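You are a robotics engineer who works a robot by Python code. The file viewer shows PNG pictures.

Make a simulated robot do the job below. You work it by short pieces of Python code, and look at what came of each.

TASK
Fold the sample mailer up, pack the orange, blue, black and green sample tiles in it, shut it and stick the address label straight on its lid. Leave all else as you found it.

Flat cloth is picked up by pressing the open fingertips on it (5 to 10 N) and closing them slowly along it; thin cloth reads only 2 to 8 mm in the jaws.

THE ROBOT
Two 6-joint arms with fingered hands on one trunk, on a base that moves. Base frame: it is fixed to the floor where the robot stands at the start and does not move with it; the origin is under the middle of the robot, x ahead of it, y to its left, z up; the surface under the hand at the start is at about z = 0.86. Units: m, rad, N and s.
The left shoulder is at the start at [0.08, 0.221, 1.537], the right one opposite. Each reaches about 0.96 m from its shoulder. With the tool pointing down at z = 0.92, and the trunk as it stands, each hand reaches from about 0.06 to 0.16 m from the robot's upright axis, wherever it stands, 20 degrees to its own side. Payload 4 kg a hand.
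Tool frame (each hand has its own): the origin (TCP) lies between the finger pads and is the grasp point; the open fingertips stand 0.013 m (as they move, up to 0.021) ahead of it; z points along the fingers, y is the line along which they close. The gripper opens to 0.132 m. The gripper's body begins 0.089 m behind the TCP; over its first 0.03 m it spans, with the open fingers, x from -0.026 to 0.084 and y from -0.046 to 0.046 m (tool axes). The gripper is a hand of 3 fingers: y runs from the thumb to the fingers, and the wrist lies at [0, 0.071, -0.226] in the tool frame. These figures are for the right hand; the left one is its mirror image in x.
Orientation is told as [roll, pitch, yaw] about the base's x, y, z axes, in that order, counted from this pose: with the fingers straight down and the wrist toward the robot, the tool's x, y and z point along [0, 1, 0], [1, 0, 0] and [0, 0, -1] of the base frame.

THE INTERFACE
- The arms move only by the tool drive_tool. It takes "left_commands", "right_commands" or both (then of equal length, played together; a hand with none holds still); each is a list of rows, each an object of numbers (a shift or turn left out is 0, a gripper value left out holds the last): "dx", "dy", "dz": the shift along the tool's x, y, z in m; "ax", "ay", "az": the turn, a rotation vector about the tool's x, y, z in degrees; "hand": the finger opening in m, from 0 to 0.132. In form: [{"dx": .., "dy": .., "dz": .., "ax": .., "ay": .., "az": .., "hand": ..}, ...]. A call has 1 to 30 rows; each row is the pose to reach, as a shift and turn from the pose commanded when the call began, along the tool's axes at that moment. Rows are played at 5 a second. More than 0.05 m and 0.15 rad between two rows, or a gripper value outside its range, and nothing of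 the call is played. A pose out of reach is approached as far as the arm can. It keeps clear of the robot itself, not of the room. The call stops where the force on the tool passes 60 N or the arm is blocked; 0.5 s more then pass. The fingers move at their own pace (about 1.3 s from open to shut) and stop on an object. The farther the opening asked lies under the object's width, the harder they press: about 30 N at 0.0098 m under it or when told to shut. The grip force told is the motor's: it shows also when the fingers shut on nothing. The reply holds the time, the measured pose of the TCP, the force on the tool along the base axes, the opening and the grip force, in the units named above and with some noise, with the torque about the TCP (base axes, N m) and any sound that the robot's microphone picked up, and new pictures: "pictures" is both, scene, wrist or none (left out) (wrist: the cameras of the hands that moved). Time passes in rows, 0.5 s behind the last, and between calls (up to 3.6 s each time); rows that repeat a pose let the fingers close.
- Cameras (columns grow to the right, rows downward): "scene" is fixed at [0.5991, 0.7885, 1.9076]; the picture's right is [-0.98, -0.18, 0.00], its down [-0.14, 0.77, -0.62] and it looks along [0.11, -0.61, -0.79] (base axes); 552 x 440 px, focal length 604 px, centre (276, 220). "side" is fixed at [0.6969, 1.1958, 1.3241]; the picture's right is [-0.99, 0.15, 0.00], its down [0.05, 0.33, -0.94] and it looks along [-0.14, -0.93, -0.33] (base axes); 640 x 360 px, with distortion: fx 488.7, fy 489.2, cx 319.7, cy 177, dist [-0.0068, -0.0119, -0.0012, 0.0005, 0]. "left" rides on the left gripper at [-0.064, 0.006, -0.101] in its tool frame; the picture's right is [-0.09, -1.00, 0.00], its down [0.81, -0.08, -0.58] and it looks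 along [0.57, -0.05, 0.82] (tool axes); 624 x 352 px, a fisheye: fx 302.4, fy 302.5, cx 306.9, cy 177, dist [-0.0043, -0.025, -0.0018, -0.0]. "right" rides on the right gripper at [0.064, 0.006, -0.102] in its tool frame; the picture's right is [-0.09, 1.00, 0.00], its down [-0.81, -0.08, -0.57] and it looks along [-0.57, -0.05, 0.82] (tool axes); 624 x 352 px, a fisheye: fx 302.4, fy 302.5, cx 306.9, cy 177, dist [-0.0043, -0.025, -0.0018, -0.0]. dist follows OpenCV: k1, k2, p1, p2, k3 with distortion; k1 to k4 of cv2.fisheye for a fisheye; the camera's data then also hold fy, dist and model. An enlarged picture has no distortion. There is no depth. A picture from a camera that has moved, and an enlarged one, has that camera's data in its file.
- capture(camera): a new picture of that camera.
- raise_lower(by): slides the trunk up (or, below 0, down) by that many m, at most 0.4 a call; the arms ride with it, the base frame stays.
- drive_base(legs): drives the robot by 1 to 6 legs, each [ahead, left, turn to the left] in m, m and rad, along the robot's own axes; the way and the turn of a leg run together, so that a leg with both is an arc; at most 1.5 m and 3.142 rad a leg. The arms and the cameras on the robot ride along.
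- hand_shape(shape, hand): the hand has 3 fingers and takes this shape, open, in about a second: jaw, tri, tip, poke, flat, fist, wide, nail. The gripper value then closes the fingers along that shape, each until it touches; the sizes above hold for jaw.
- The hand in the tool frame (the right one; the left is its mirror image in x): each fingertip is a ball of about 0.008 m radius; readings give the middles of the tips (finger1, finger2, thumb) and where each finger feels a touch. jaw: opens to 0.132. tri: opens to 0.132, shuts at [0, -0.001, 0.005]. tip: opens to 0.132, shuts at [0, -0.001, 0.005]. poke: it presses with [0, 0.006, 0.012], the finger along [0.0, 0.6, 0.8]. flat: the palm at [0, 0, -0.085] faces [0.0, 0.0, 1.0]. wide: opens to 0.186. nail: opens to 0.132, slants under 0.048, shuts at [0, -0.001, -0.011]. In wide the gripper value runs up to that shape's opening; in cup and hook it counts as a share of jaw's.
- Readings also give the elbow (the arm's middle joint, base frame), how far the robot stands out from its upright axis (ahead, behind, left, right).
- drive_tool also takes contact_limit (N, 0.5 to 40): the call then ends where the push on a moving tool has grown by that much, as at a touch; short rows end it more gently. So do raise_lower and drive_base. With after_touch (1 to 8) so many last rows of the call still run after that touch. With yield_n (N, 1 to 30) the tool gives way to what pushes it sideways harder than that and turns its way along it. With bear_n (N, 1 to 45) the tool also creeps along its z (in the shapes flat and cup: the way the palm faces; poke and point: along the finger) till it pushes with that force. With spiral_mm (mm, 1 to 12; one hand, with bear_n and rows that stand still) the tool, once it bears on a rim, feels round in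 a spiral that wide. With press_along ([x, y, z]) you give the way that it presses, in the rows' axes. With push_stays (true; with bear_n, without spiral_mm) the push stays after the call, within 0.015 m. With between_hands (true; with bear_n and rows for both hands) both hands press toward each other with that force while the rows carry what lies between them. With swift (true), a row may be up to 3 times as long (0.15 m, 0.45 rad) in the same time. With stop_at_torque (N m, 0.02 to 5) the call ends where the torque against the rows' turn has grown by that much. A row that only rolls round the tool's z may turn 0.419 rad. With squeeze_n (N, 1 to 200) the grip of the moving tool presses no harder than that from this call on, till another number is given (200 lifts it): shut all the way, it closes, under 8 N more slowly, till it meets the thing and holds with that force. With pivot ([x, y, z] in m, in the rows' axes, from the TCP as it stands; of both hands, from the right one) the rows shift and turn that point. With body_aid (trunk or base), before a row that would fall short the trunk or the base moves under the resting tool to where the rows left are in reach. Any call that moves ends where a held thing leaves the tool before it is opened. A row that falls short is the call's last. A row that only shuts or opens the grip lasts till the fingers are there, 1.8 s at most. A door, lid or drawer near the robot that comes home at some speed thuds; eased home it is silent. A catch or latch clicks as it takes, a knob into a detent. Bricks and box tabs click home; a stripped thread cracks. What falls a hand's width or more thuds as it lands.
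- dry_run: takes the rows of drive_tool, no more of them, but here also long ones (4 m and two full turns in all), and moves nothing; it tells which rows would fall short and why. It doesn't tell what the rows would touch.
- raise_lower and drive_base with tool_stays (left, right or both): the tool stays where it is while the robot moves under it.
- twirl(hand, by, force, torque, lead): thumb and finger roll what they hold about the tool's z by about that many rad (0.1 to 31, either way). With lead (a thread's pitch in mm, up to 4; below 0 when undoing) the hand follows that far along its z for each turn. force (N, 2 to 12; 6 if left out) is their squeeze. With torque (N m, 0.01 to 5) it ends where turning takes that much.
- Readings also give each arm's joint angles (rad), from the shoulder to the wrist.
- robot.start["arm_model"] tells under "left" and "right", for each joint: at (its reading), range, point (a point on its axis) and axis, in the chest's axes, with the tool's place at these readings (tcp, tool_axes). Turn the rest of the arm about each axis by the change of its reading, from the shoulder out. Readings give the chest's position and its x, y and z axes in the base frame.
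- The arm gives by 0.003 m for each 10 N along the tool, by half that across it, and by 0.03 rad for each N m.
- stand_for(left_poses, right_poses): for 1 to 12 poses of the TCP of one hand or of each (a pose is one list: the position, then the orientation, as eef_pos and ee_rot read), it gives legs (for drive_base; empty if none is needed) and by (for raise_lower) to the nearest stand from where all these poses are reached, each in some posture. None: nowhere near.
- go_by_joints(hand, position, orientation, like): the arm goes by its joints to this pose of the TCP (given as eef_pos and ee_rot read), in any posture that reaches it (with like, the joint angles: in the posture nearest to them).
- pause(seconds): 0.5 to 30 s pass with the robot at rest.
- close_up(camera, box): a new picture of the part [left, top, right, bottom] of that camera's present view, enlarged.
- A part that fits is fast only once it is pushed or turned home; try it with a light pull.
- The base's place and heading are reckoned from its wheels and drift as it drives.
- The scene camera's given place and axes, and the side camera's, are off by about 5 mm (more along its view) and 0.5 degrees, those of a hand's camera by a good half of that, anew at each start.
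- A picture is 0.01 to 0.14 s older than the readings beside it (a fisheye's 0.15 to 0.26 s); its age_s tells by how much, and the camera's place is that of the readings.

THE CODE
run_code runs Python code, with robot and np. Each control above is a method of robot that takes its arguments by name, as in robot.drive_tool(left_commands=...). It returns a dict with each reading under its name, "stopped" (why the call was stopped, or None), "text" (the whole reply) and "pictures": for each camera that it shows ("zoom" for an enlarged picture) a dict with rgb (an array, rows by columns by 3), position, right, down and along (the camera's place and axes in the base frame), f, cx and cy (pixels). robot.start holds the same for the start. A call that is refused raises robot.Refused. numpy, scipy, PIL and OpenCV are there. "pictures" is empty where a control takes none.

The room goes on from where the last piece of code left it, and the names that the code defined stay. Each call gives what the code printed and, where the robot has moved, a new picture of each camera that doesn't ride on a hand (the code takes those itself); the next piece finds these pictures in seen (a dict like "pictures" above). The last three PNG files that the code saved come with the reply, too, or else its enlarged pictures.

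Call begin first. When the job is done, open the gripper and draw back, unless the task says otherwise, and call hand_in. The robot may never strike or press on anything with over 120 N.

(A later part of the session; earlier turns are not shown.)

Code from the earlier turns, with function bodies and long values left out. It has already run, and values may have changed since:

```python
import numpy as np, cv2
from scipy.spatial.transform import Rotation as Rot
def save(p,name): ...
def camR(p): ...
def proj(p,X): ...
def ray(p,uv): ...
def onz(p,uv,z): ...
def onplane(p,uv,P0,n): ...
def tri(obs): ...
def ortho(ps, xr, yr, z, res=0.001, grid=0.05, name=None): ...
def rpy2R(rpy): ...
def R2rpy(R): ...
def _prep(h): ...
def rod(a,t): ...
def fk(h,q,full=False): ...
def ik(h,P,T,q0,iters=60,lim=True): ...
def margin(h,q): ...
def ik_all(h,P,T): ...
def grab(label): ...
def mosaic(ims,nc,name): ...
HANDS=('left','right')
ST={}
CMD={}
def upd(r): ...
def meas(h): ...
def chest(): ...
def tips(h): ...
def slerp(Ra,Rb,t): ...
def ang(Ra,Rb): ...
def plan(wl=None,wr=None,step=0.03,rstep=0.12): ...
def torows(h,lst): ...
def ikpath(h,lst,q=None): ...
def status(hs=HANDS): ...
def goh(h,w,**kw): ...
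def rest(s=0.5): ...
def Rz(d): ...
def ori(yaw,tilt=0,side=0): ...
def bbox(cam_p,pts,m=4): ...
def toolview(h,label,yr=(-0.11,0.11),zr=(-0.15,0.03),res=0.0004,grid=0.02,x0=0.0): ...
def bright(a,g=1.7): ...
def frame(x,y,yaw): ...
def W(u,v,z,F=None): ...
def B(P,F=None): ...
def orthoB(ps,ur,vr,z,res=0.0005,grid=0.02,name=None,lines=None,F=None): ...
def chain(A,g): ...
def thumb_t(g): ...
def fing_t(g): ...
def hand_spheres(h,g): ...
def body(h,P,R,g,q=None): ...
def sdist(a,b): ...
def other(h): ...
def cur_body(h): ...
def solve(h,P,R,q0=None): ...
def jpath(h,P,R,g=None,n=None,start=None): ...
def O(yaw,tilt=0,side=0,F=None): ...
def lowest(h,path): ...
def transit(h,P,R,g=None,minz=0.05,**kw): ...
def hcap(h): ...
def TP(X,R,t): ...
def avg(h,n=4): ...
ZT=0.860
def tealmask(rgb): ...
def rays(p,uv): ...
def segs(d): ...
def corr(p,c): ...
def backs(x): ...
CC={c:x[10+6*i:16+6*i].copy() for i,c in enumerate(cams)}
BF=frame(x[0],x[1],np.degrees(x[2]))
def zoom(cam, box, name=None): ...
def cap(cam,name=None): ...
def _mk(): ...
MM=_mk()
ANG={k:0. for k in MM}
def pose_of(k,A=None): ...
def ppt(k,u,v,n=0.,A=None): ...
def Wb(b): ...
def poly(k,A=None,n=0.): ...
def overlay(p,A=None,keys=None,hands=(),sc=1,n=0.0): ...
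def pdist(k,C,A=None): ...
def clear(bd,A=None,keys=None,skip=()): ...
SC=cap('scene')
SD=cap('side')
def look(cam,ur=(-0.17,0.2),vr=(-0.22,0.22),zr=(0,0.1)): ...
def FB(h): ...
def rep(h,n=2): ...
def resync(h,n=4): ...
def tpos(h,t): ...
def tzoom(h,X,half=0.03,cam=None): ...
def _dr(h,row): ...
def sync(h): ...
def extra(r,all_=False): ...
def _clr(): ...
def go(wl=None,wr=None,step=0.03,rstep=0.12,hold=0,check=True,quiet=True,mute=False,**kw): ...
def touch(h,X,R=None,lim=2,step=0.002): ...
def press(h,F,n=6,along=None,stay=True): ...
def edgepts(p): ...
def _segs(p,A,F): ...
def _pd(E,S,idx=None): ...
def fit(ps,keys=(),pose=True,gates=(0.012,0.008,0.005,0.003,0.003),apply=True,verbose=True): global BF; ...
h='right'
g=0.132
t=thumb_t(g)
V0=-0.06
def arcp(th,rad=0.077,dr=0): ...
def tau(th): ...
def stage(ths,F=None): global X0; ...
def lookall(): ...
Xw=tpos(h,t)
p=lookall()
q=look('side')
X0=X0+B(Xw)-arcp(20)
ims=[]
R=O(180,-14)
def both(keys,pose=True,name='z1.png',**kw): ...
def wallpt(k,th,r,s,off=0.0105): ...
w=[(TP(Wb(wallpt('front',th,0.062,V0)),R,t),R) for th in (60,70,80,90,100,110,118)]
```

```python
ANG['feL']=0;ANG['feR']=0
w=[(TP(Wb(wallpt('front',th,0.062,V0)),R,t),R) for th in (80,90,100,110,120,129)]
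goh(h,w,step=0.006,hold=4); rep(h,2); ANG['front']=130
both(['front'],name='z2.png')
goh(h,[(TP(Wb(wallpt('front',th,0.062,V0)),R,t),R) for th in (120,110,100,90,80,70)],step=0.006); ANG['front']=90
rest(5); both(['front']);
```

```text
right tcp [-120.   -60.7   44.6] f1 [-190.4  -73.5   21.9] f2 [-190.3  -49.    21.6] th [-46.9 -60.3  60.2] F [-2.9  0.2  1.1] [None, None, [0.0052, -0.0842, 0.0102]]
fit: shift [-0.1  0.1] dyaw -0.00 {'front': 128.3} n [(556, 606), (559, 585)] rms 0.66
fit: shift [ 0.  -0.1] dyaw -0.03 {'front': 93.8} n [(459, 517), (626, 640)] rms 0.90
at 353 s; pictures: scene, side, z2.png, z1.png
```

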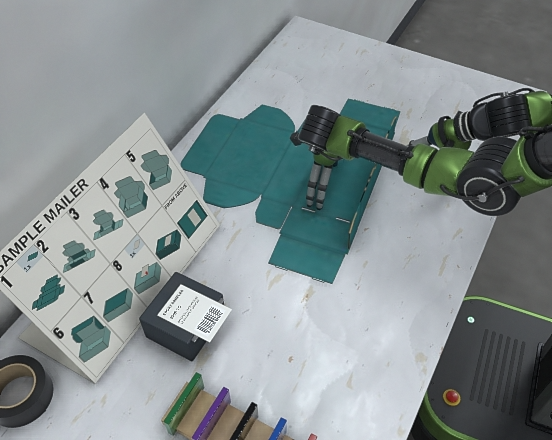

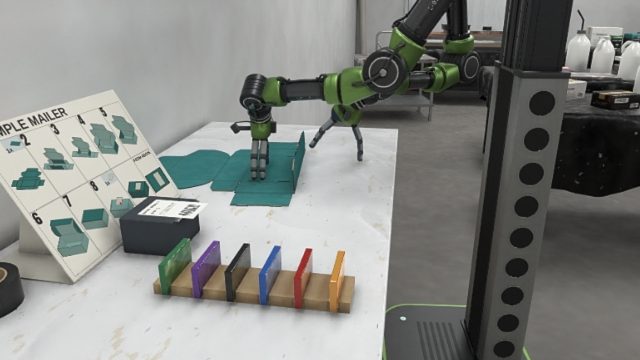

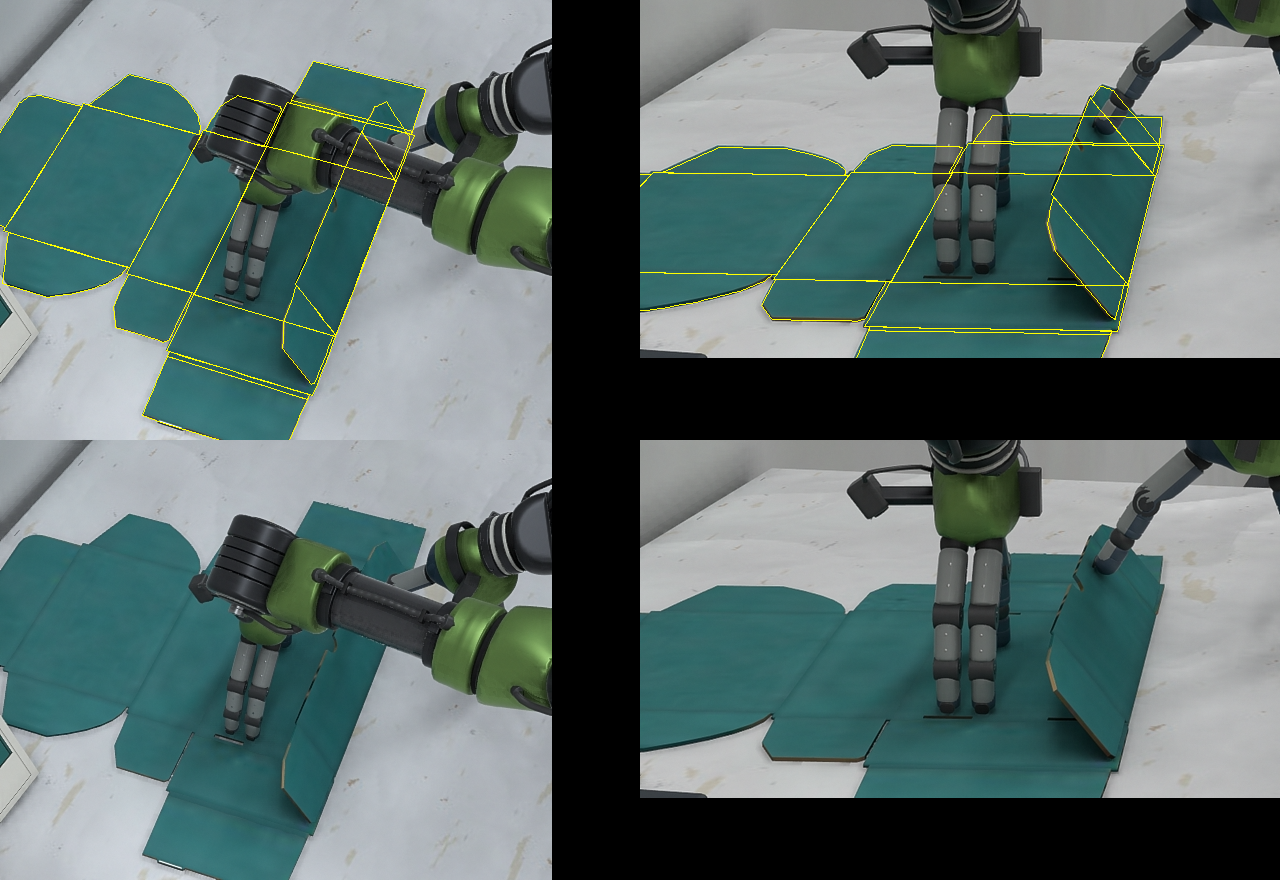

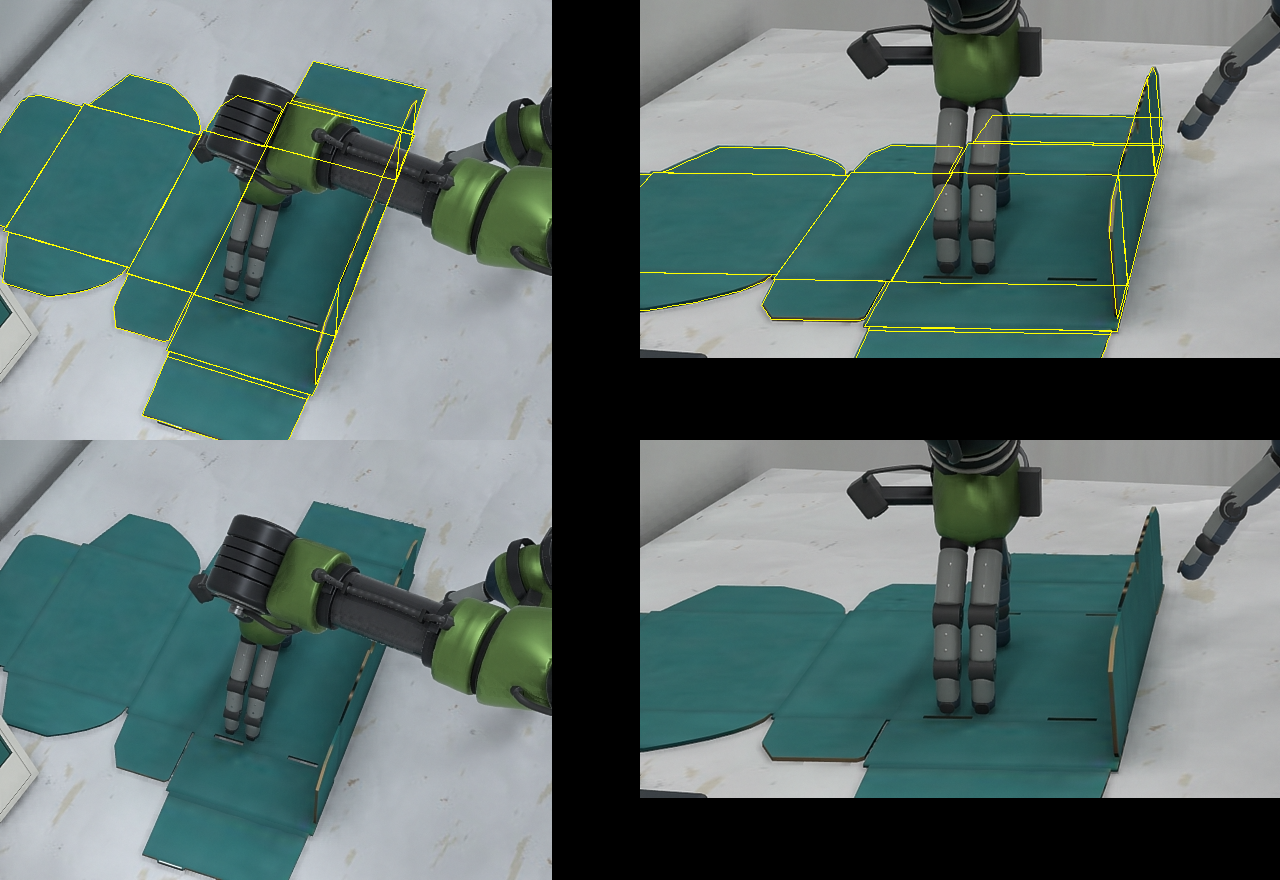

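```python
goh('right',[(CMD['right'][0]+BF['R']@np.array([-0.02,-0.04,0.06]),)])
def check(h,path,A=None,keys=None,skip=(),verbose=True):
    qs,w,mm=ikpath(h,path); ob=cur_body(other(h)); o=(9,); c=(9,); lo=9
    for x,q in zip(path,qs):
        bd=body(h,*x,q); o=min(o,sdist(bd,ob)); c=min(c,clear(bd,A,keys,skip)[0]); lo=min(lo,(bd[0][:,2]-bd[1]).min()-ZT)
    if verbose: print(h,'ik err %.4f margin %.2f'%(w,mm),'other arm %.3f %s %s'%o,'box',c,'low %.3f'%lo)
    return w,o[0],c[0],lo
def dense(h,w,step=0.02): return plan(*((w,None) if h=='left' else (None,w)),step=step)[h]
def transit(h,P,R,g=None,minz=0.02,minbox=0.012,**kw):
    w=jpath(h,P,R,g); e,o,c,lo=check(h,w,verbose=False)
    if lo<minz or o<0.02 or c<minbox: check(h,w); raise RuntimeError('transit unsafe')
    return goh(h,w,step=0.045,rstep=0.14,**kw)
transit('right',W(-0.25,-0.45,0.12),O(100,10,0),minz=0.015)
for c in [(-0.47,-0.55,0.0,70,30,0),(-0.47,-0.58,-0.05,70,40,0)]:
    print(solve('right',W(*c[:3]),O(*c[3:])))
# table's near edge in the box frame
p=cap('scene'); print(B(onz(p,(407,438),ZT)),B(onz(p,(546,91),ZT)),'far',B(onz(p,(294,17),ZT)),B(onz(p,(200,130),ZT)))
```

```text
[ 1.5103  0.0045  0.      1.5981 -0.0702 -1.4396 -2.7499]
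[ 1.5465  0.2304  0.      1.1325 -0.0039 -1.3612 -2.7886]
[-0.2871  0.5316  0.    ] [-0.4117 -0.5042  0.    ] far [ 0.3354 -0.5863  0.    ] [ 0.383  -0.0343  0.    ]
at 358 s; pictures: scene, side
```

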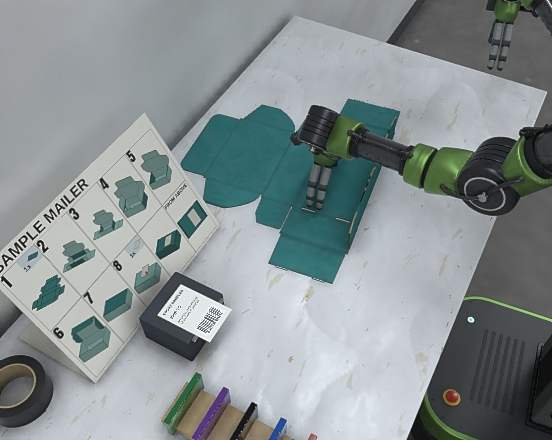

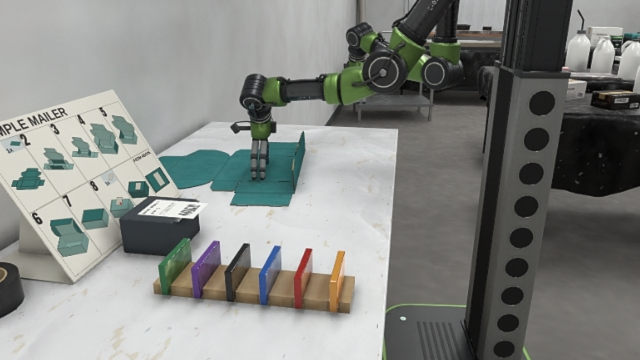

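```python
h='right'
transit(h,W(-0.52,-0.56,0.12),O(80,35,0),minz=0.015)
goh(h,[(W(-0.53,-0.58,-0.16),O(80,55,0))],hold=1)
p=hcap(h); save(p,'z1.png'); print(p['position'],p['along'],ST['right_elbow'])
goh(h,[(W(-0.52,-0.56,0.12),O(80,35,0))],hold=1);
```

```text
Traceback (most recent call last):
  File "code42", line 3, in <module>
    transit(h,W(-0.52,-0.56,0.12),O(80,35,0),minz=0.015)
    ~~~~~~~^^^^^^^^^^^^^^^^^^^^^^^^^^^^^^^^^^^^^^^^^^^^^
  File "code41", line 11, in transit
    w=jpath(h,P,R,g); e,o,c,lo=check(h,w,verbose=False)
RuntimeError: right target not reachable
at 358 s; pictures: none, as the robot has not moved
```

```python
h='right'; q0=ST['right_joint angles']; print(q0)
C,A=chest()
for (u,v) in ((-0.50,-0.60),(-0.52,-0.65)):
  for yaw,tilt,side in ((30,70,0),(20,60,0),(0,70,0),(60,20,-40),(0,45,0),(-60,45,0)):
    o=[]
    for z in (0.12,-0.0,-0.12):
        q,e=ik(h,A.T@(W(u,v,z)-C),A.T@O(yaw,tilt,side),q0); o.append((round(e,3),round(margin(h,q),2)))
    print(u,v,yaw,tilt,side,o,np.round(O(yaw,tilt,side)@[-0.57,-0.05,0.82]@BF['R'],2))
```

```text
[0.681, -0.131, 0.0, 2.1, -0.326, -1.552, -2.51]
-0.5 -0.6 30 70 0 [(0.002, 0.0), (0.003, 0.0), (0.07, 0.0)] [ 0.94 -0.12 -0.33]
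-0.5 -0.6 20 60 0 [(0.003, 0.0), (0.003, 0.0), (0.026, 0.0)] [ 0.84 -0.3  -0.45]
-0.5 -0.6 0 70 0 [(0.066, 0.0), (0.066, 0.0), (0.072, 0.0)] [ 0.75 -0.57 -0.33]
-0.5 -0.6 60 20 -40 [(0.04, 0.0), (0.045, 0.0), (0.135, 0.0)] [ 0.93 -0.27 -0.24]
-0.5 -0.6 0 45 0 [(0.0, 0.05), (0.0, 0.05), (0.0, 0.05)] [ 0.54 -0.57 -0.62]
-0.5 -0.6 -60 45 0 [(0.0, 0.14), (0.0, 0.14), (0.0, 0.14)] [-0.22 -0.76 -0.62]
-0.52 -0.65 30 70 0 [(0.006, 0.0), (0.023, 0.0), (0.103, 0.0)] [ 0.94 -0.12 -0.33]
-0.52 -0.65 20 60 0 [(0.006, 0.0), (0.007, 0.0), (0.058, 0.0)] [ 0.84 -0.3  -0.45]
-0.52 -0.65 0 70 0 [(0.067, 0.0), (0.067, 0.0), (0.087, 0.0)] [ 0.75 -0.57 -0.33]
-0.52 -0.65 60 20 -40 [(0.042, 0.0), (0.049, 0.0), (0.161, 0.0)] [ 0.93 -0.27 -0.24]
-0.52 -0.65 0 45 0 [(0.0, 0.03), (0.0, 0.03), (0.0, 0.03)] [ 0.54 -0.57 -0.62]
-0.52 -0.65 -60 45 0 [(0.0, 0.11), (0.0, 0.11), (0.0, 0.11)] [-0.22 -0.76 -0.62]
at 358 s; pictures: none, as the robot has not moved
```

```python
best=None
for (u,v,yaw,tilt,side) in [(-0.50,-0.60,80,25,0),(-0.50,-0.60,70,30,0),(-0.50,-0.62,60,35,0),(-0.49,-0.64,60,40,0),(-0.49,-0.64,50,45,0)]:
    o=[]
    for z in (0.12,0,-0.14):
        q,e=ik(h,A.T@(W(u,v,z)-C),A.T@O(yaw,tilt,side),q0); o.append((round(e,3),round(margin(h,q),2)))
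    print(u,v,yaw,tilt,o)
    if best is None and all(e<0.001 and m>0.03 for e,m in o): best=(u,v,yaw,tilt,side)
u,v,yaw,tilt,side=best; R=O(yaw,tilt,side)
transit(h,W(u,v,0.12),R,0.03,minz=0.015)
goh(h,[(W(u,v,-0.14),R)],hold=1,contact_limit=5)
p=hcap(h); save(p,'z1.png'); print(B(p['position']),p['along']@BF['R'])
goh(h,[(W(u,v,0.14),R)],hold=1);
```

```text
-0.5 -0.6 80 25 [(0.0, 0.02), (0.0, 0.03), (0.0, 0.06)]
-0.5 -0.6 70 30 [(0.0, 0.16), (0.0, 0.18), (0.0, 0.21)]
-0.5 -0.62 60 35 [(0.0, 0.21), (0.0, 0.25), (0.0, 0.25)]
-0.49 -0.64 60 40 [(0.0, 0.19), (0.0, 0.25), (0.031, 0.0)]
-0.49 -0.64 50 45 [(0.0, 0.15), (0.0, 0.2), (0.041, 0.0)]
[-0.5787 -0.6208 -0.045 ] [ 0.6651  0.1443 -0.7327]
at 376 s; pictures: scene, side, z1.png
```

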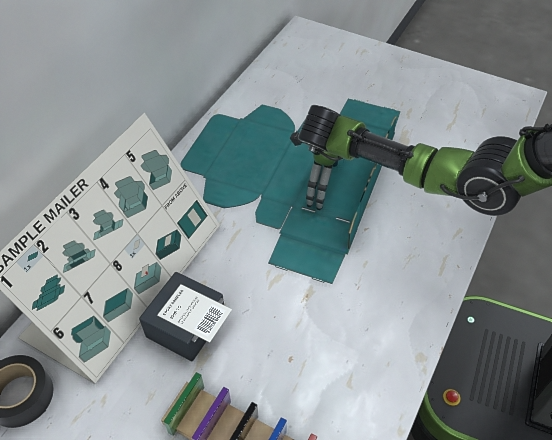

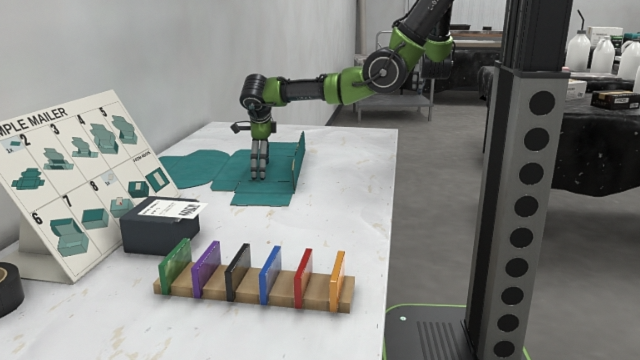

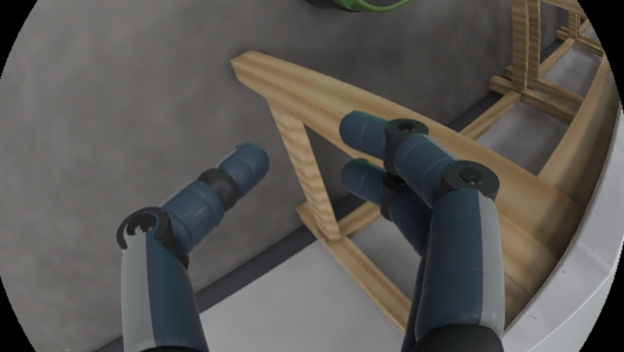

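```python
def reach(h,P,R,fwd=0,dz=0,q0=None):
    C,A=chest(); C=C+A[:,0]*fwd+[0,0,dz]; best=None
    for seed in ([q0] if q0 is not None else [])+[np.array([0,0.7,0,1.1,a,-1.3,b]) for a in(0,) for b in(0,-1.5,1.5,-2.7,2.7)]:
        q,e=ik(h,A.T@(P-C),A.T@R,seed,40)
        if e<1e-3 and q[5]<0 and abs(q[4])<2.2: return round(margin(h,q),2)
    return None
t=thumb_t(0.132)
def Onail(yaw,tau_,side):   # lean about the edge first (tau), then swing the whole hand toward the robot by side
    return BF['R']@Rot.from_euler('y',-side,degrees=True).as_matrix()@ori(yaw,tau_,0)
print(Onail(-90,5,35)[:,2]@BF['R'])
for fwd in (0.12,0.17,0.22):
  for dz in (0,-0.05):
    o=[]
    for (u,z,ta,sd) in ((0.335,0.01,5,35),(0.32,0.08,-20,35),(0.25,0.18,-35,40),(0.1,0.25,-35,50),(0.05,0.25,-35,60)):
        R=Onail(-90,ta,sd); o.append(reach('right',TP(W(u,-0.113,z),R,t),R,fwd,dz))
    print(fwd,dz,o,'holder',reach('left',W(-0.035,0.02,0.015),O(90),fwd,dz),reach('left',W(-0.035,0.02,0.12),O(90),fwd,dz))
```

```text
[ 0.5714 -0.0872 -0.816 ]
0.12 0 [0.32, None, 0.39, 0.26, 0.24] holder 0.63 0.38
0.12 -0.05 [0.76, 0.35, 0.35, 0.24, 0.23] holder 0.51 0.26
0.17 0 [0.86, 0.6, 0.34, 0.21, 0.18] holder 0.66 0.41
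0.17 -0.05 [0.93, 0.59, 0.31, 0.2, 0.17] holder 0.54 0.28
0.22 0 [0.99, 0.6, 0.3, 0.16, 0.11] holder 0.66 0.37
0.22 -0.05 [0.87, 0.53, 0.28, 0.15, 0.1] holder 0.52 0.26
at 376 s; pictures: none, as the robot has not moved
```

```python
sync('left')
goh('left',[(CMD['left'][0]+[0,0,0.012],)],step=0.004)
goh('left',[(W(0.0,0.035,0.15),O(90,0,-10))])
transit('right',W(-0.25,-0.42,0.15),O(0,50),0.132)
WC=[np.eye(3),np.zeros(3)]   # correction of the fixed cameras for the base's drift
def wcorr(p,cam):
    p=corr(p,CC[cam])
    if cam in('scene','side'):
        p['position']=WC[0]@p['position']+WC[1]
        for k in('right','down','along'): p[k]=WC[0]@p[k]
    return p
def zoom(cam, box, name=None):
    p=wcorr(robot.close_up(camera=cam, box=[int(b) for b in box])['pictures']['zoom'],cam)
    if name: save(p,name)
    return p
def cap(cam,name=None):
    p=wcorr(robot.capture(camera=cam)['pictures'][cam],cam)
    if name: save(p,name)
    return p
pb=hcap('left'); fit([lookall(),look('side')],['front']); Ab,Fb=fit([pb],apply=False)
r=upd(robot.drive_base(legs=[[0.17,0,0]])); print(extra(r),r['stopped'],r['robot x, y, heading'])
rest(1); 
for h in HANDS: CMD[h]=meas(h)+(CMD[h][2],); print(sync(h))
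goh('left',[(W(0.0,0.035,0.15),O(90,0,-10))],hold=1)
pa=hcap('left'); Aa,Fa=fit([pa],apply=False); fit([lookall(),look('side')],['front'],apply=False)
mosaic([overlay(pb),overlay(pa)],2,'z1.png')
```

```text
fit: shift [-0.8 -0. ] dyaw -0.02 {'front': 93.2} n [(476, 554), (714, 741)] rms 0.69
fit: shift [ 0.6 -0. ] dyaw 0.01 {} n [(496, 603)] rms 0.94
[] None [0.2281, -0.0923, -0.216]
(array([-0.4,  0.4, -0.7]), 0.0023)
(array([-1. , -0.2, -0.9]), 0.0015)
fit: shift [-3.6  0.3] dyaw -0.02 {} n [(497, 605)] rms 0.89
fit: shift [ 0.  -0.1] dyaw -0.00 {'front': 93.5} n [(467, 536), (710, 721)] rms 0.81
at 391 s; pictures: scene, side, z1.png
```

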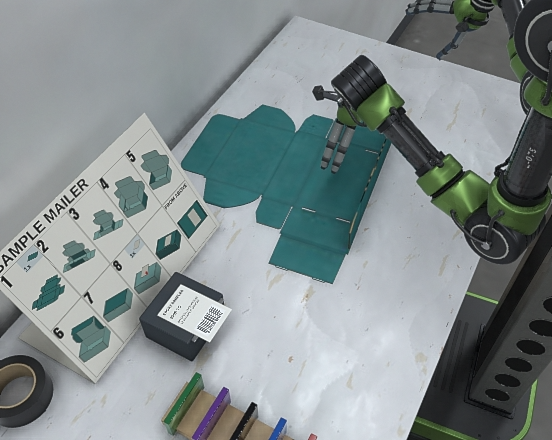

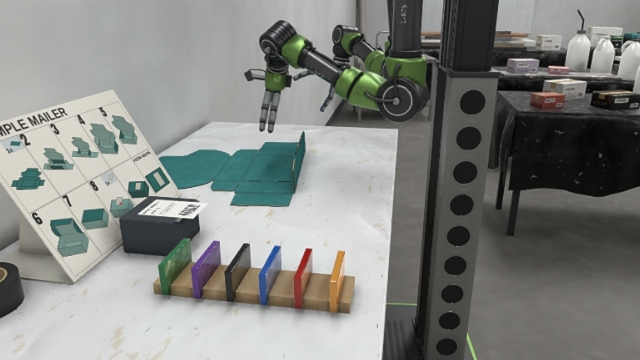

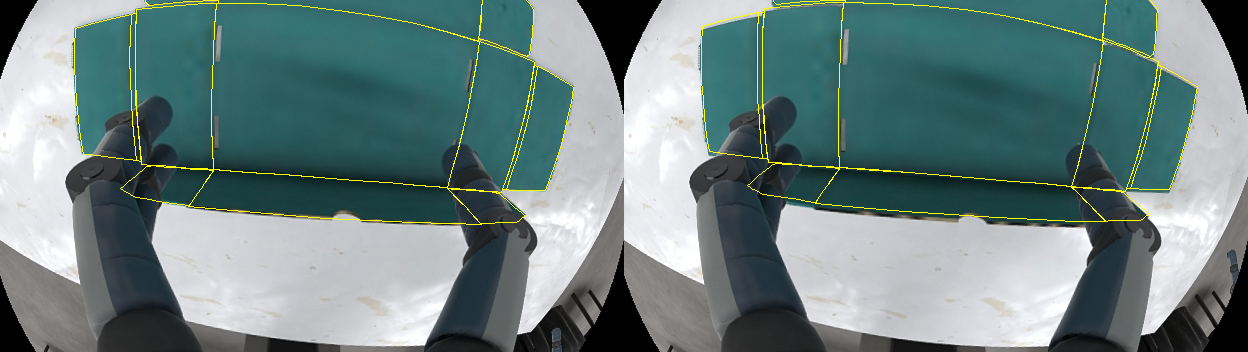

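```python
def align(Fh):
    """the mailer stands at BF by the fixed cameras and at Fh by the robot: move the fixed cameras"""
    global BF,SC,SD
    Q=Rz(Fh['yaw']-BF['yaw']); d=Fh['o']-Q@BF['o']; WC[0]=Q@WC[0]; WC[1]=Q@WC[1]+d; BF=Fh; SC=cap('scene'); SD=cap('side')
align(Fa)
def hold(h,u,v,R,g,F,z0=0.10):
    goh(h,[(W(u,v,z0),R,g)]); goh(h,[(W(u,v,0.024),R)],hold=1)
    touch(h,W(u,v,0.004),step=0.002); press(h,F,n=8); rep(h,1)
hold('left',-0.033,0.015,O(90),0.132,30)
h='right'; g=0.132; t=thumb_t(g); R=Onail(-90,5,35); UT=0.335
P=TP(W(UT,-0.125,0.05),R,t)
transit(h,P-BF['R']@[0.12,0,-0.03],R,g)
w=dense(h,[(P,R)]); check(h,w); print('max u',max((B(body(h,*x)[0])[:,0]+body(h,*x)[1]).max() for x in w))
goh(h,[(P,R)],contact_limit=4,hold=1); rest(); print(sync(h))
p=hcap(h); save(overlay(p,hands=[h],sc=1.5),'z1.png')
```

```text
left tcp [-32.3  15.3  13.2] f1 [-20.8  90.2   8.3] f2 [-43.9  89.5   8. ] th [-31.3 -60.9   9.4] F [-2.5  1.7 29. ] [[-0.0115, 0.0758, 0.0111], [0.0124, 0.0781, 0.0107], [-0.0002, -0.0762, 0.0098]]
right ik err 0.0000 margin 0.78 other arm 0.191 palm cam box (0.0433, 'tuck', 'ttip') low 0.042
max u 0.3459538014562503
(array([ 0.1, -0. ,  0.1]), 0.0005)
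at 413 s; pictures: scene, side, z1.png
```

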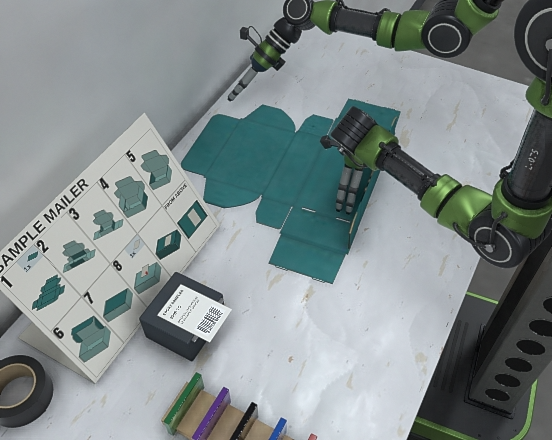

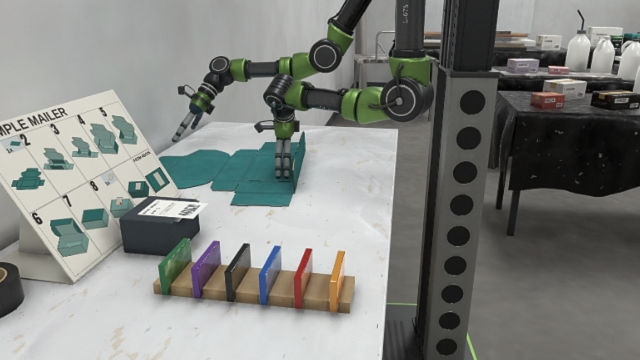

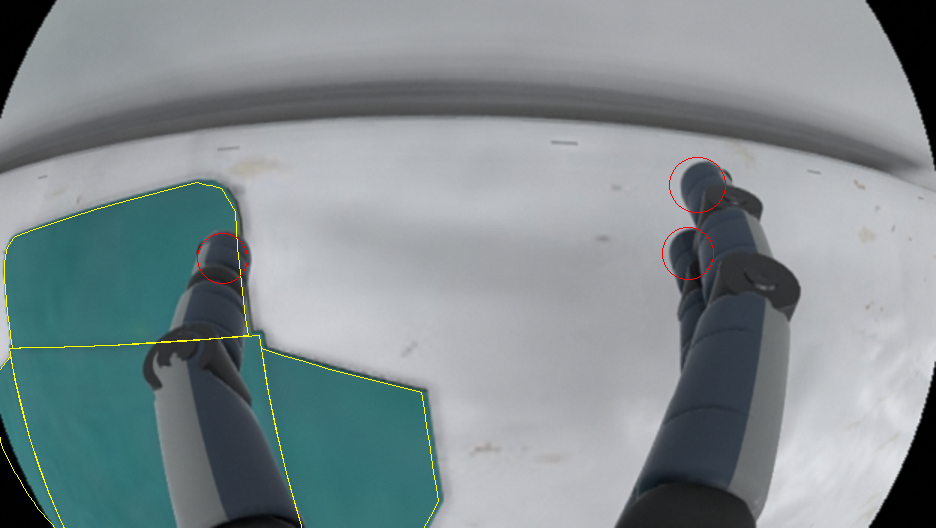

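```python
Vv=BF['R'][:,1]
goh(h,[(TP(W(UT,-0.119,0.016),R,t),R)],hold=1)
print(touch(h,TP(W(UT,-0.119,0.002),R,t),step=0.001,lim=1.5)); rep(h)
X=B(tpos(h,t))
goh(h,[(TP(W(UT,-0.1135,X[2]),R,t),R)],step=0.001,hold=1); rep(h)
press(h,4,along=Vv,stay=False,n=8); P,T,F=rep(h)
X0=B(tpos(h,t)); print(X0)
def lidA(b):
    A=dict(ANG); f=min(b,13)/11; A['back']=b; A['lid']=7.0*f*np.interp(b,[0,13,60],[1,1,0.8]); A['tuck']=1.2*f; return A
def lidpose(b,dv=0):
    A=lidA(b); X=ppt('tuck',X0[0],X0[1]+dv,X0[2]-0.0015,A); sd=np.interp(b,[0,30,90],[35,35,60])
    room=(X[2]-0.012-0.012*np.sin(np.radians(sd)))/0.149/np.cos(np.radians(sd))
    ta=min(5,max(-35,-np.degrees(np.arcsin(np.clip(room,-1,1)))))
    R=Onail(-90,ta,sd); return (TP(Wb(X),R,t),R),ta
ims=[]
def lstage(bs,F=None):
    global X0
    w=[lidpose(b)[0] for b in bs]
    kw={} if F is None else dict(bear_n=F,press_along=[float(v) for v in CMD[h][1].T@Vv])
    goh(h,w,step=0.01,hold=1,**kw); X0[1]=B(tpos(h,t))[1]
    P,T,F_=rep(h,2); ims.append(overlay(cap(h),lidA(bs[-1]),['tuck','lid','dustR'])); return F_@BF['R']
f=lstage(np.arange(0.2,4.1,0.2),4); print(lidpose(4)[1],X0)
save(ims[-1],'z1.png')
```

```text
True
right tcp [ 329.3 -192.3   16.4] f1 [ 338.6 -265.7   24.8] f2 [ 318.6 -266.5   11.6] th [ 334.8 -117.5    7.2] F [-0.4  0.3  0.8] [None, None, [-0.0051, -0.0796, 0.0107]]
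right tcp [ 328.4 -188.7   17.9] f1 [ 337.4 -262.1   26.1] f2 [ 317.5 -262.8   12.8] th [ 334.9 -115.2    9.2] F [ 0.5 -2.7  1. ] [None, None, [-0.0046, -0.082, 0.0092]]
right tcp [ 328.7 -188.7   17.8] f1 [ 337.5 -262.1   26.4] f2 [ 317.6 -262.8   13.2] th [ 335.5 -114.6    8.5] F [ 1.  -3.8  1. ] [None, None, [-0.0023, -0.0827, 0.0098]]
[ 0.3349 -0.1137  0.0091]
right tcp [ 335.8 -187.6   29.9] f1 [ 354.1 -259.5   25. ] f2 [ 334.2 -260.3   11.7] th [ 332.6 -112.2   35.2] F [ 1.2 -3.7 -0.4] [None, None, [-0.0055, -0.0836, 0.0096]]
-7.704428266485794 [ 0.3349 -0.1118  0.0091]
at 429 s; pictures: scene, side, z1.png
```

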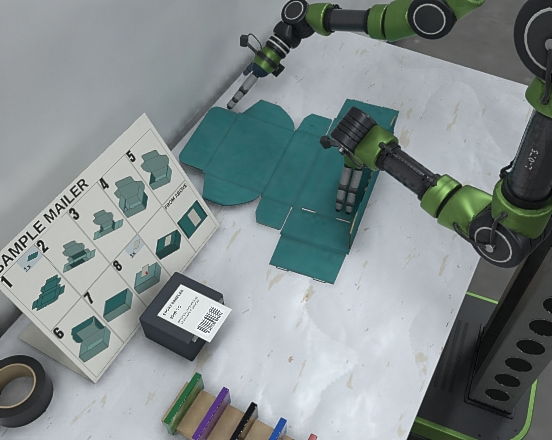

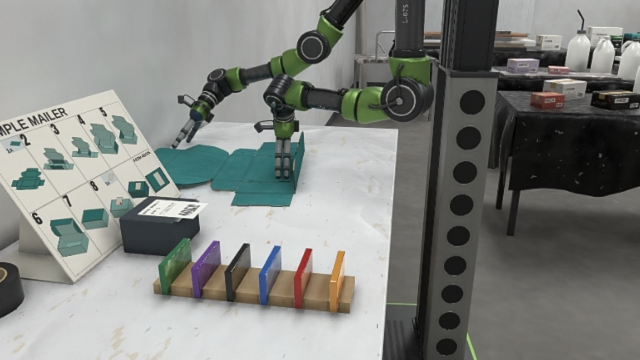

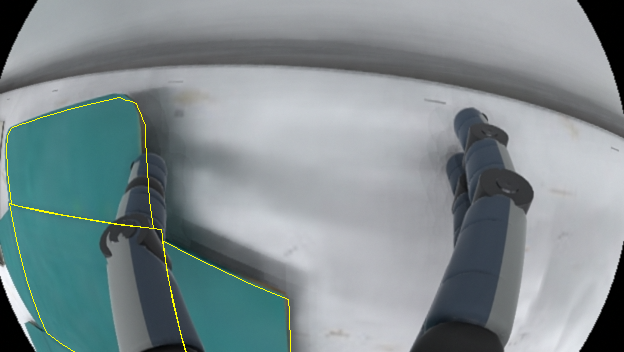

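```python
p=cap('scene'); q=cap('side')
for a,b in(((145,113),(112,90)),((221,226),(179,190)),((96,383),(76,283))):
    X,rs=tri([(p,a),(q,b)]); print(B(X),rs)
def lidpose(b,dv=0):
    A=lidA(b); X=ppt('tuck',X0[0],X0[1]+dv,X0[2]-0.0015,A); sd=np.interp(b,[0,4,13,30,90],[35,35,30,35,60]); s,c=np.sin(np.radians(sd)),np.cos(np.radians(sd))
    room=min((X[2]-0.012-0.012*s)/0.149/c,(0.357-X[0]-0.012*c)/0.149/s)
    ta=min(5,max(-35,-np.degrees(np.arcsin(np.clip(room,-1,1)))))
    R=Onail(-90,ta,sd); return (TP(Wb(X),R,t),R),ta
print([(b,round(lidpose(b)[1])) for b in (4,6,8,10,13,16,20,25)])
f=lstage(np.arange(4.4,12.1,0.4),3.5); print(X0)
ANG.update(lidA(12)); both(['back','lid','tuck'],ur=(-0.1,0.38),vr=(-0.2,0.2),zr=(0,0.15),name='z2.png')
save(ims[-1],'z1.png')
```

```text
[0.3564 0.2074 0.2634] [0.0016820501775861843, 0.001682050177585937]
[0.2019 0.2421 0.0223] [0.004827918967663151, 0.004827918967663347]
[0.265  0.6411 0.0018] [0.00041101757146501345, 0.0004110175714650132]
[(4, -8), (6, -12), (8, -14), (10, -17), (13, -23), (16, -27), (20, -32), (25, -35)]
right tcp [ 329.9 -161.    68. ] f1 [ 356.  -227.7   48. ] f2 [ 335.2 -228.6   36.1] th [317.7 -88.8  87.8] F [-0.1  0.   0.2] 
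[ 0.3349 -0.0898  0.0091]
fit: shift [0.9 0.4] dyaw 0.52 {'back': 0.1, 'lid': 24.4, 'tuck': -5.4} n [(324, 527), (230, 529)] rms 0.88
at 435 s; pictures: scene, side, z2.png, z1.png
```

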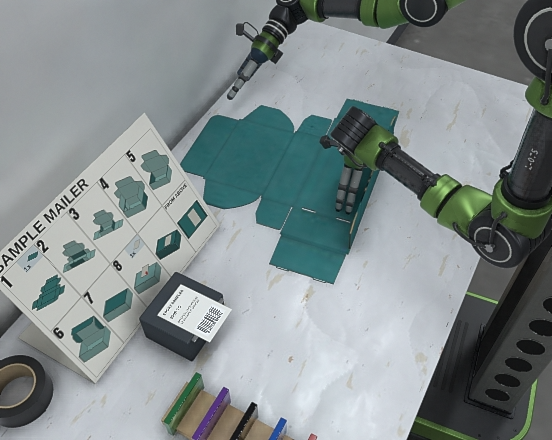

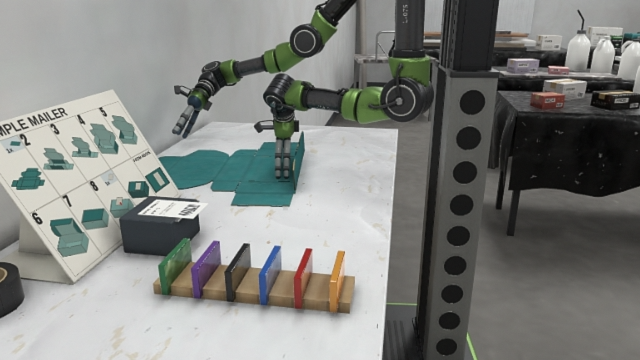

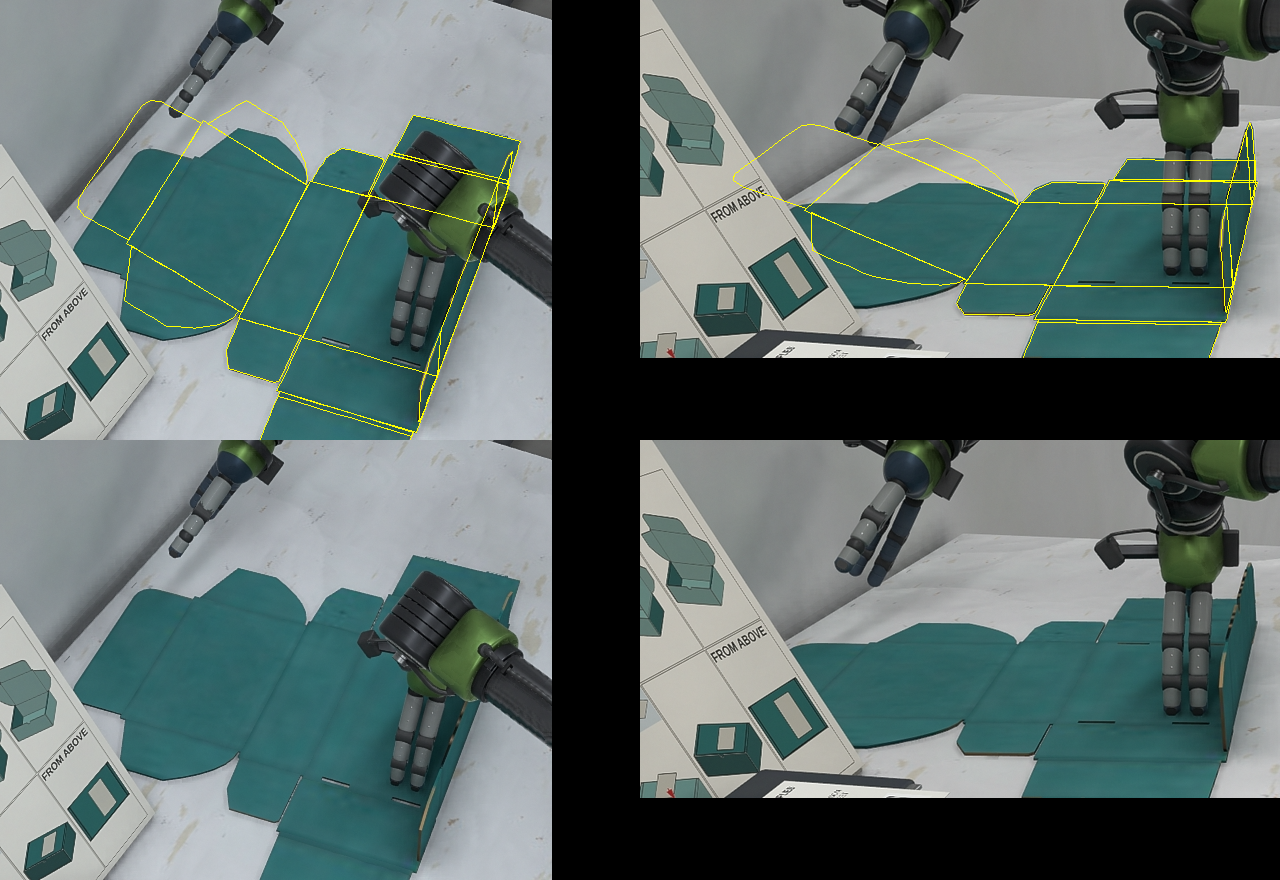

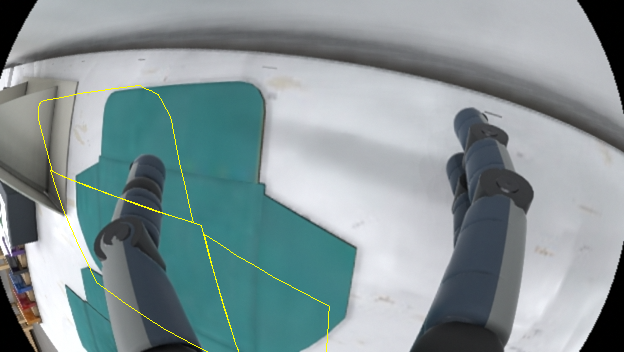

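```python
for k in('back','lid','tuck'): ANG[k]=0
goh('right',[(CMD['right'][0]+BF['R']@np.array([-0.08,-0.08,0.04]),)])
fit([lookall(),look('side')],['front'])
for dz in (0,-0.04,-0.08):
    o=[]
    for yaw,tilt in((50,75),(60,75),(70,75),(60,85)):
        R=O(yaw,tilt); o.append((yaw,tilt,[reach('right',TP(W(u,-0.085,z),R,t),R,0,dz) for u,z in((0.34,0.013),(0.25,0.18),(0.07,0.26))]))
    print(dz,o)
    print('  left pinch',[(yaw,tilt,[reach('left',W(u,0.06,z),O(yaw,tilt),0,dz) for u,z in((-0.074,0.10),(-0.074,0.066),(-0.108,0.058))]) for yaw,tilt in((180,-13),(180,0),(0,25))])
```

```text
fit: shift [0.1 0.4] dyaw 0.05 {'front': 93.3} n [(471, 517), (692, 713)] rms 0.75
0 [(50, 75, [0.7, 0.45, 0.14]), (60, 75, [0.36, 0.38, 0.05]), (70, 75, [None, 0.32, None]), (60, 85, [None, 0.5, 0.21])]
  left pinch [(180, -13, [0.35, 0.45, 0.44]), (180, 0, [0.35, 0.44, 0.42]), (0, 25, [None, 0.01, 0.07])]
-0.04 [(50, 75, [0.9, 0.35, 0.01]), (60, 75, [0.71, 0.29, None]), (70, 75, [0.25, 0.23, None]), (60, 85, [0.62, 0.42, 0.11])]
  left pinch [(180, -13, [0.24, 0.33, 0.32]), (180, 0, [0.25, 0.34, 0.31]), (0, 25, [None, None, None])]
-0.08 [(50, 75, [0.78, 0.26, None]), (60, 75, [0.74, 0.2, None]), (70, 75, [0.66, 0.15, None]), (60, 85, [0.82, 0.34, 0.02])]
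  left pinch [(180, -13, [0.14, 0.22, 0.21]), (180, 0, [0.16, 0.24, 0.21]), (0, 25, [None, None, None])]
at 436 s; pictures: scene, side, 912_zoom.png, 913_zoom.png
```

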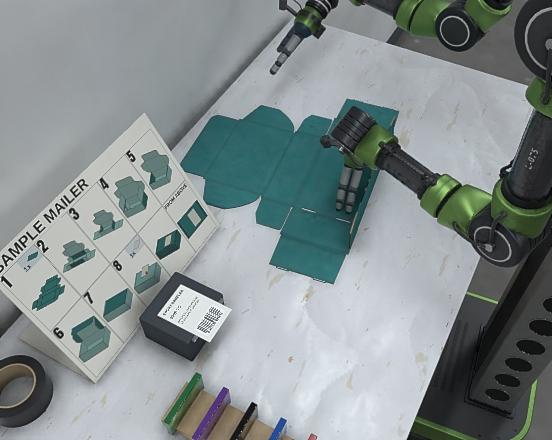

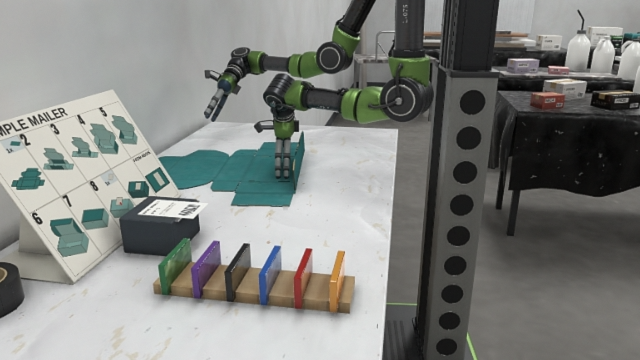

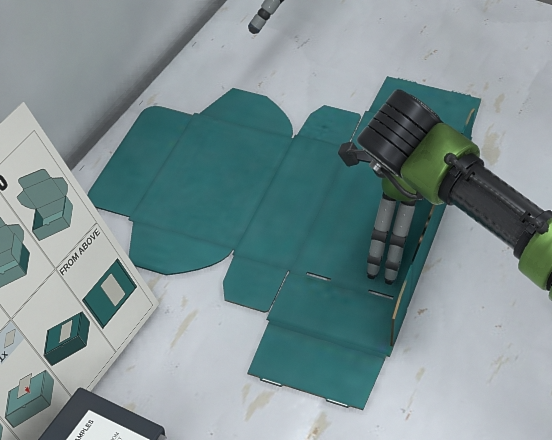

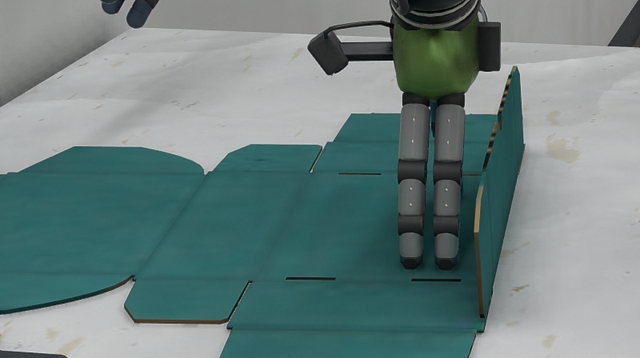

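```python
h='right'; RU=O(58,80)
transit(h,TP(W(0.27,-0.24,0.06),RU,t),RU,0.132)
w=[(TP(W(0.315,-0.165,0.03),RU,t),RU),(TP(W(0.315,-0.165,0.014),RU,t),RU)]; check(h,dense(h,w)); goh(h,w)
h='left'; sync(h)
goh(h,[(CMD[h][0]+[0,0,0.012],)],step=0.004)
goh(h,[(W(-0.02,0.03,0.13),O(90,0,0),0.05)])
RP=O(180,-8)
transit(h,W(-0.072,0.06,0.12),RP,0.04)
Xp=ppt('front',-0.077-0.061,0.06); print(Xp)
tm=np.array([0,0,0.0045])
w=[(TP(Wb(Xp),RP,tm),RP)]; check(h,dense(h,w)); goh(h,w,hold=1,step=0.015)
goh(h,[(None,None,0.0)],hold=5,squeeze_n=8); rep(h); print(ST['left_finger_gap'],ST['left_grip_force'])
both(['front']);
```

```text
right ik err 0.0000 margin 0.59 other arm 0.249 fore palm box (0.0286, 'dustR', 't2') low 0.006
[-0.0734  0.06    0.0624]
left ik err 0.0000 margin 0.34 other arm 0.203 wrist upper box (0.0179, 'front', 'ftip') low 0.050
left tcp [-75.5  60.   67.5] f1 [-80.3  72.6  61.8] f2 [-79.6  47.2  61.1] th [-65.1  59.7  64.5] F [-0.2 -0.2  0. ] [[-0.0113, 0.0001, 0.0054], [0.0118, 0.0001, 0.0058], [-0.0002, -0.0044, 0.0026]]
0.0005 8.0
fit: shift [ 3.8 -0.2] dyaw 0.07 {'front': 90.1} n [(579, 656), (655, 671)] rms 0.80
at 465 s; pictures: scene, side, z1.png
```

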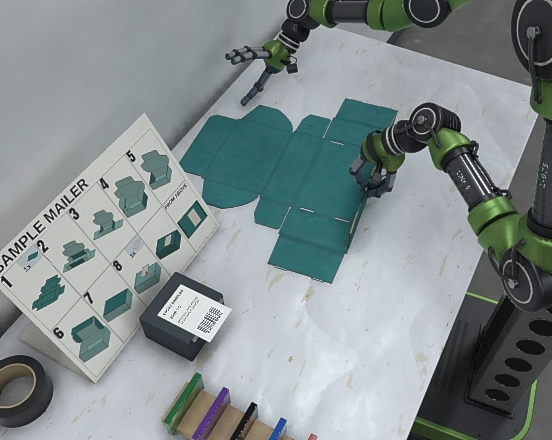

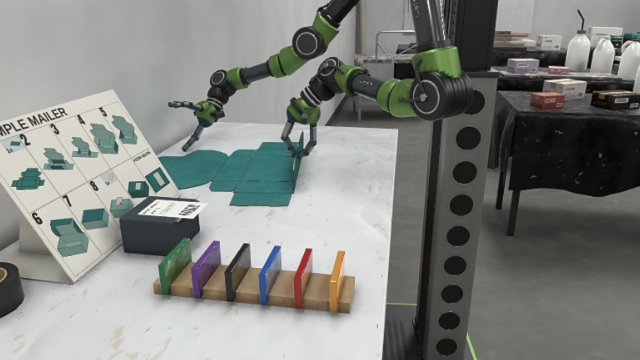

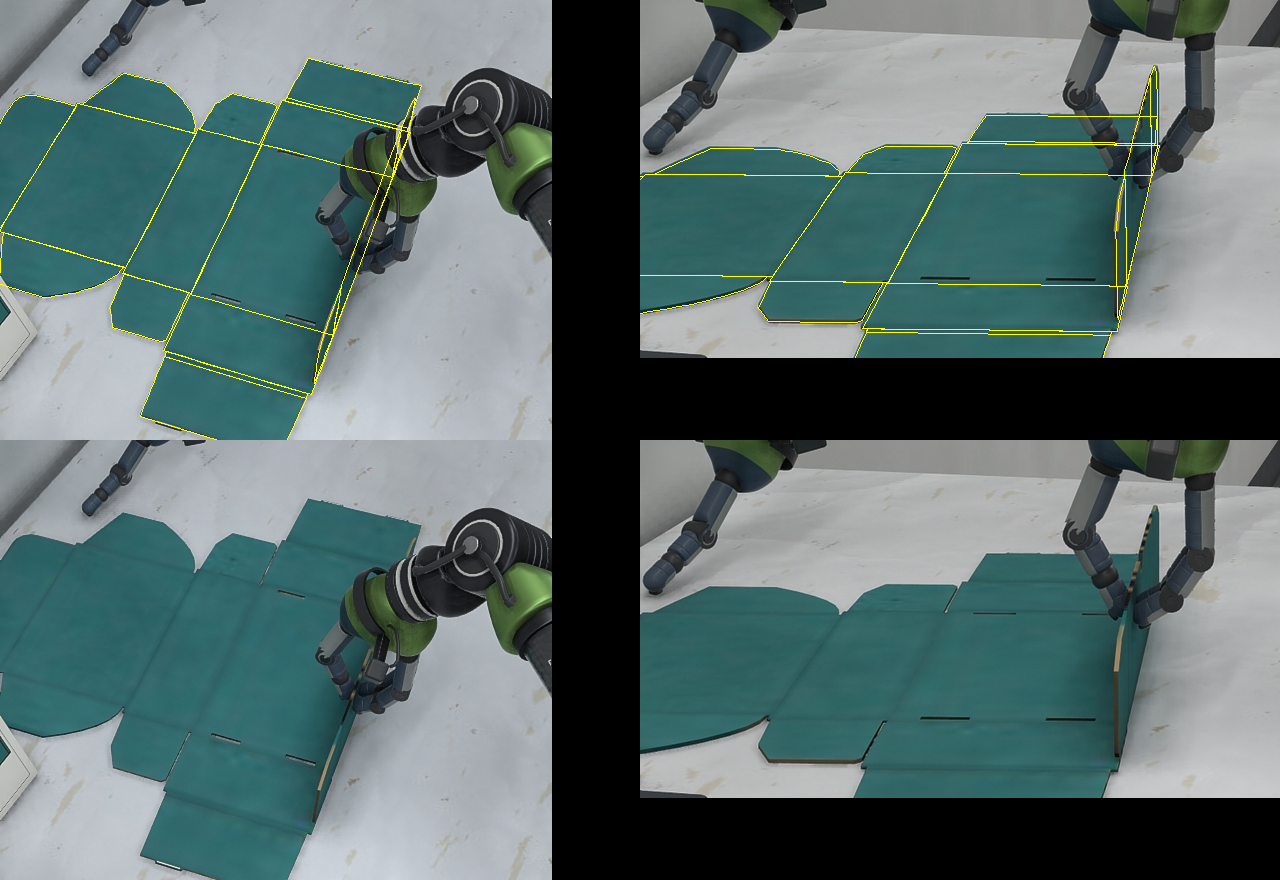

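```python
def rotabout(P,R,piv,axis,deg,frac=1.0,tp=np.zeros(3)):
    Q=rod(axis,np.radians(deg)); X=piv+Q@(P+R@tp-piv); R2=rod(axis,np.radians(deg*frac))@R
    return X-R2@tp,R2
h='left'
goh(h,[(CMD[h][0]-[0,0,0.0015],)],hold=1); rep(h,1)
Pp,Rp=CMD[h][:2]; piv=W(-0.078,0.06,0.0015); Vv=BF['R'][:,1]
ims=[]
for a in (8,16,24):
    goh(h,[rotabout(Pp,Rp,piv,-Vv,a,0.6,tm)],step=0.002,hold=1); rep(h,1)
    ims.append(look('side',ur=(-0.12,0.38),vr=(-0.2,0.2),zr=(0,0.1))['rgb'])
ims.append(cap('right')['rgb'])
mosaic(ims,2,'z1.png')
```

```text
left tcp [-78.7  60.3  66.3] f1 [-83.4  72.9  60.6] f2 [-82.2  48.9  60.6] th [-68.2  60.   63.3] F [-1.  -0.   1.7] [[-0.0121, 0.0006, 0.0046], [0.0126, 0.0005, 0.0053], [0.0002, -0.0038, 0.0033]]
left tcp [-87.2  60.7  66.5] f1 [-91.4  73.4  60.5] f2 [-90.3  49.4  60.4] th [-76.6  60.5  64.4] F [-0.2 -0.   0.5] [[-0.0125, 0.001, 0.0049], [0.011, 0.0006, 0.0057], [0.0008, -0.004, 0.003]]
left tcp [-94.3  60.9  64.4] f1 [-98.   73.6  58. ] f2 [-96.9  49.6  58.1] th [-83.6  60.7  63.2] F [-0.  -0.8  1.7] [[-0.0118, -0.0007, 0.0052], [0.011, -0.001, 0.0059], [-0.0005, -0.0041, 0.0028]]
left tcp [-101.9   60.4   61.8] f1 [-105.    73.1   55.2] f2 [-103.9   49.    55.2] th [-91.   60.1  61.5] F [-0.   0.3  4.1] [[-0.0113, -0.0013, 0.0058], [0.011, -0.0008, 0.0059], [-0.0002, -0.0043, 0.0031]]
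at 472 s; pictures: scene, side, z1.png
```

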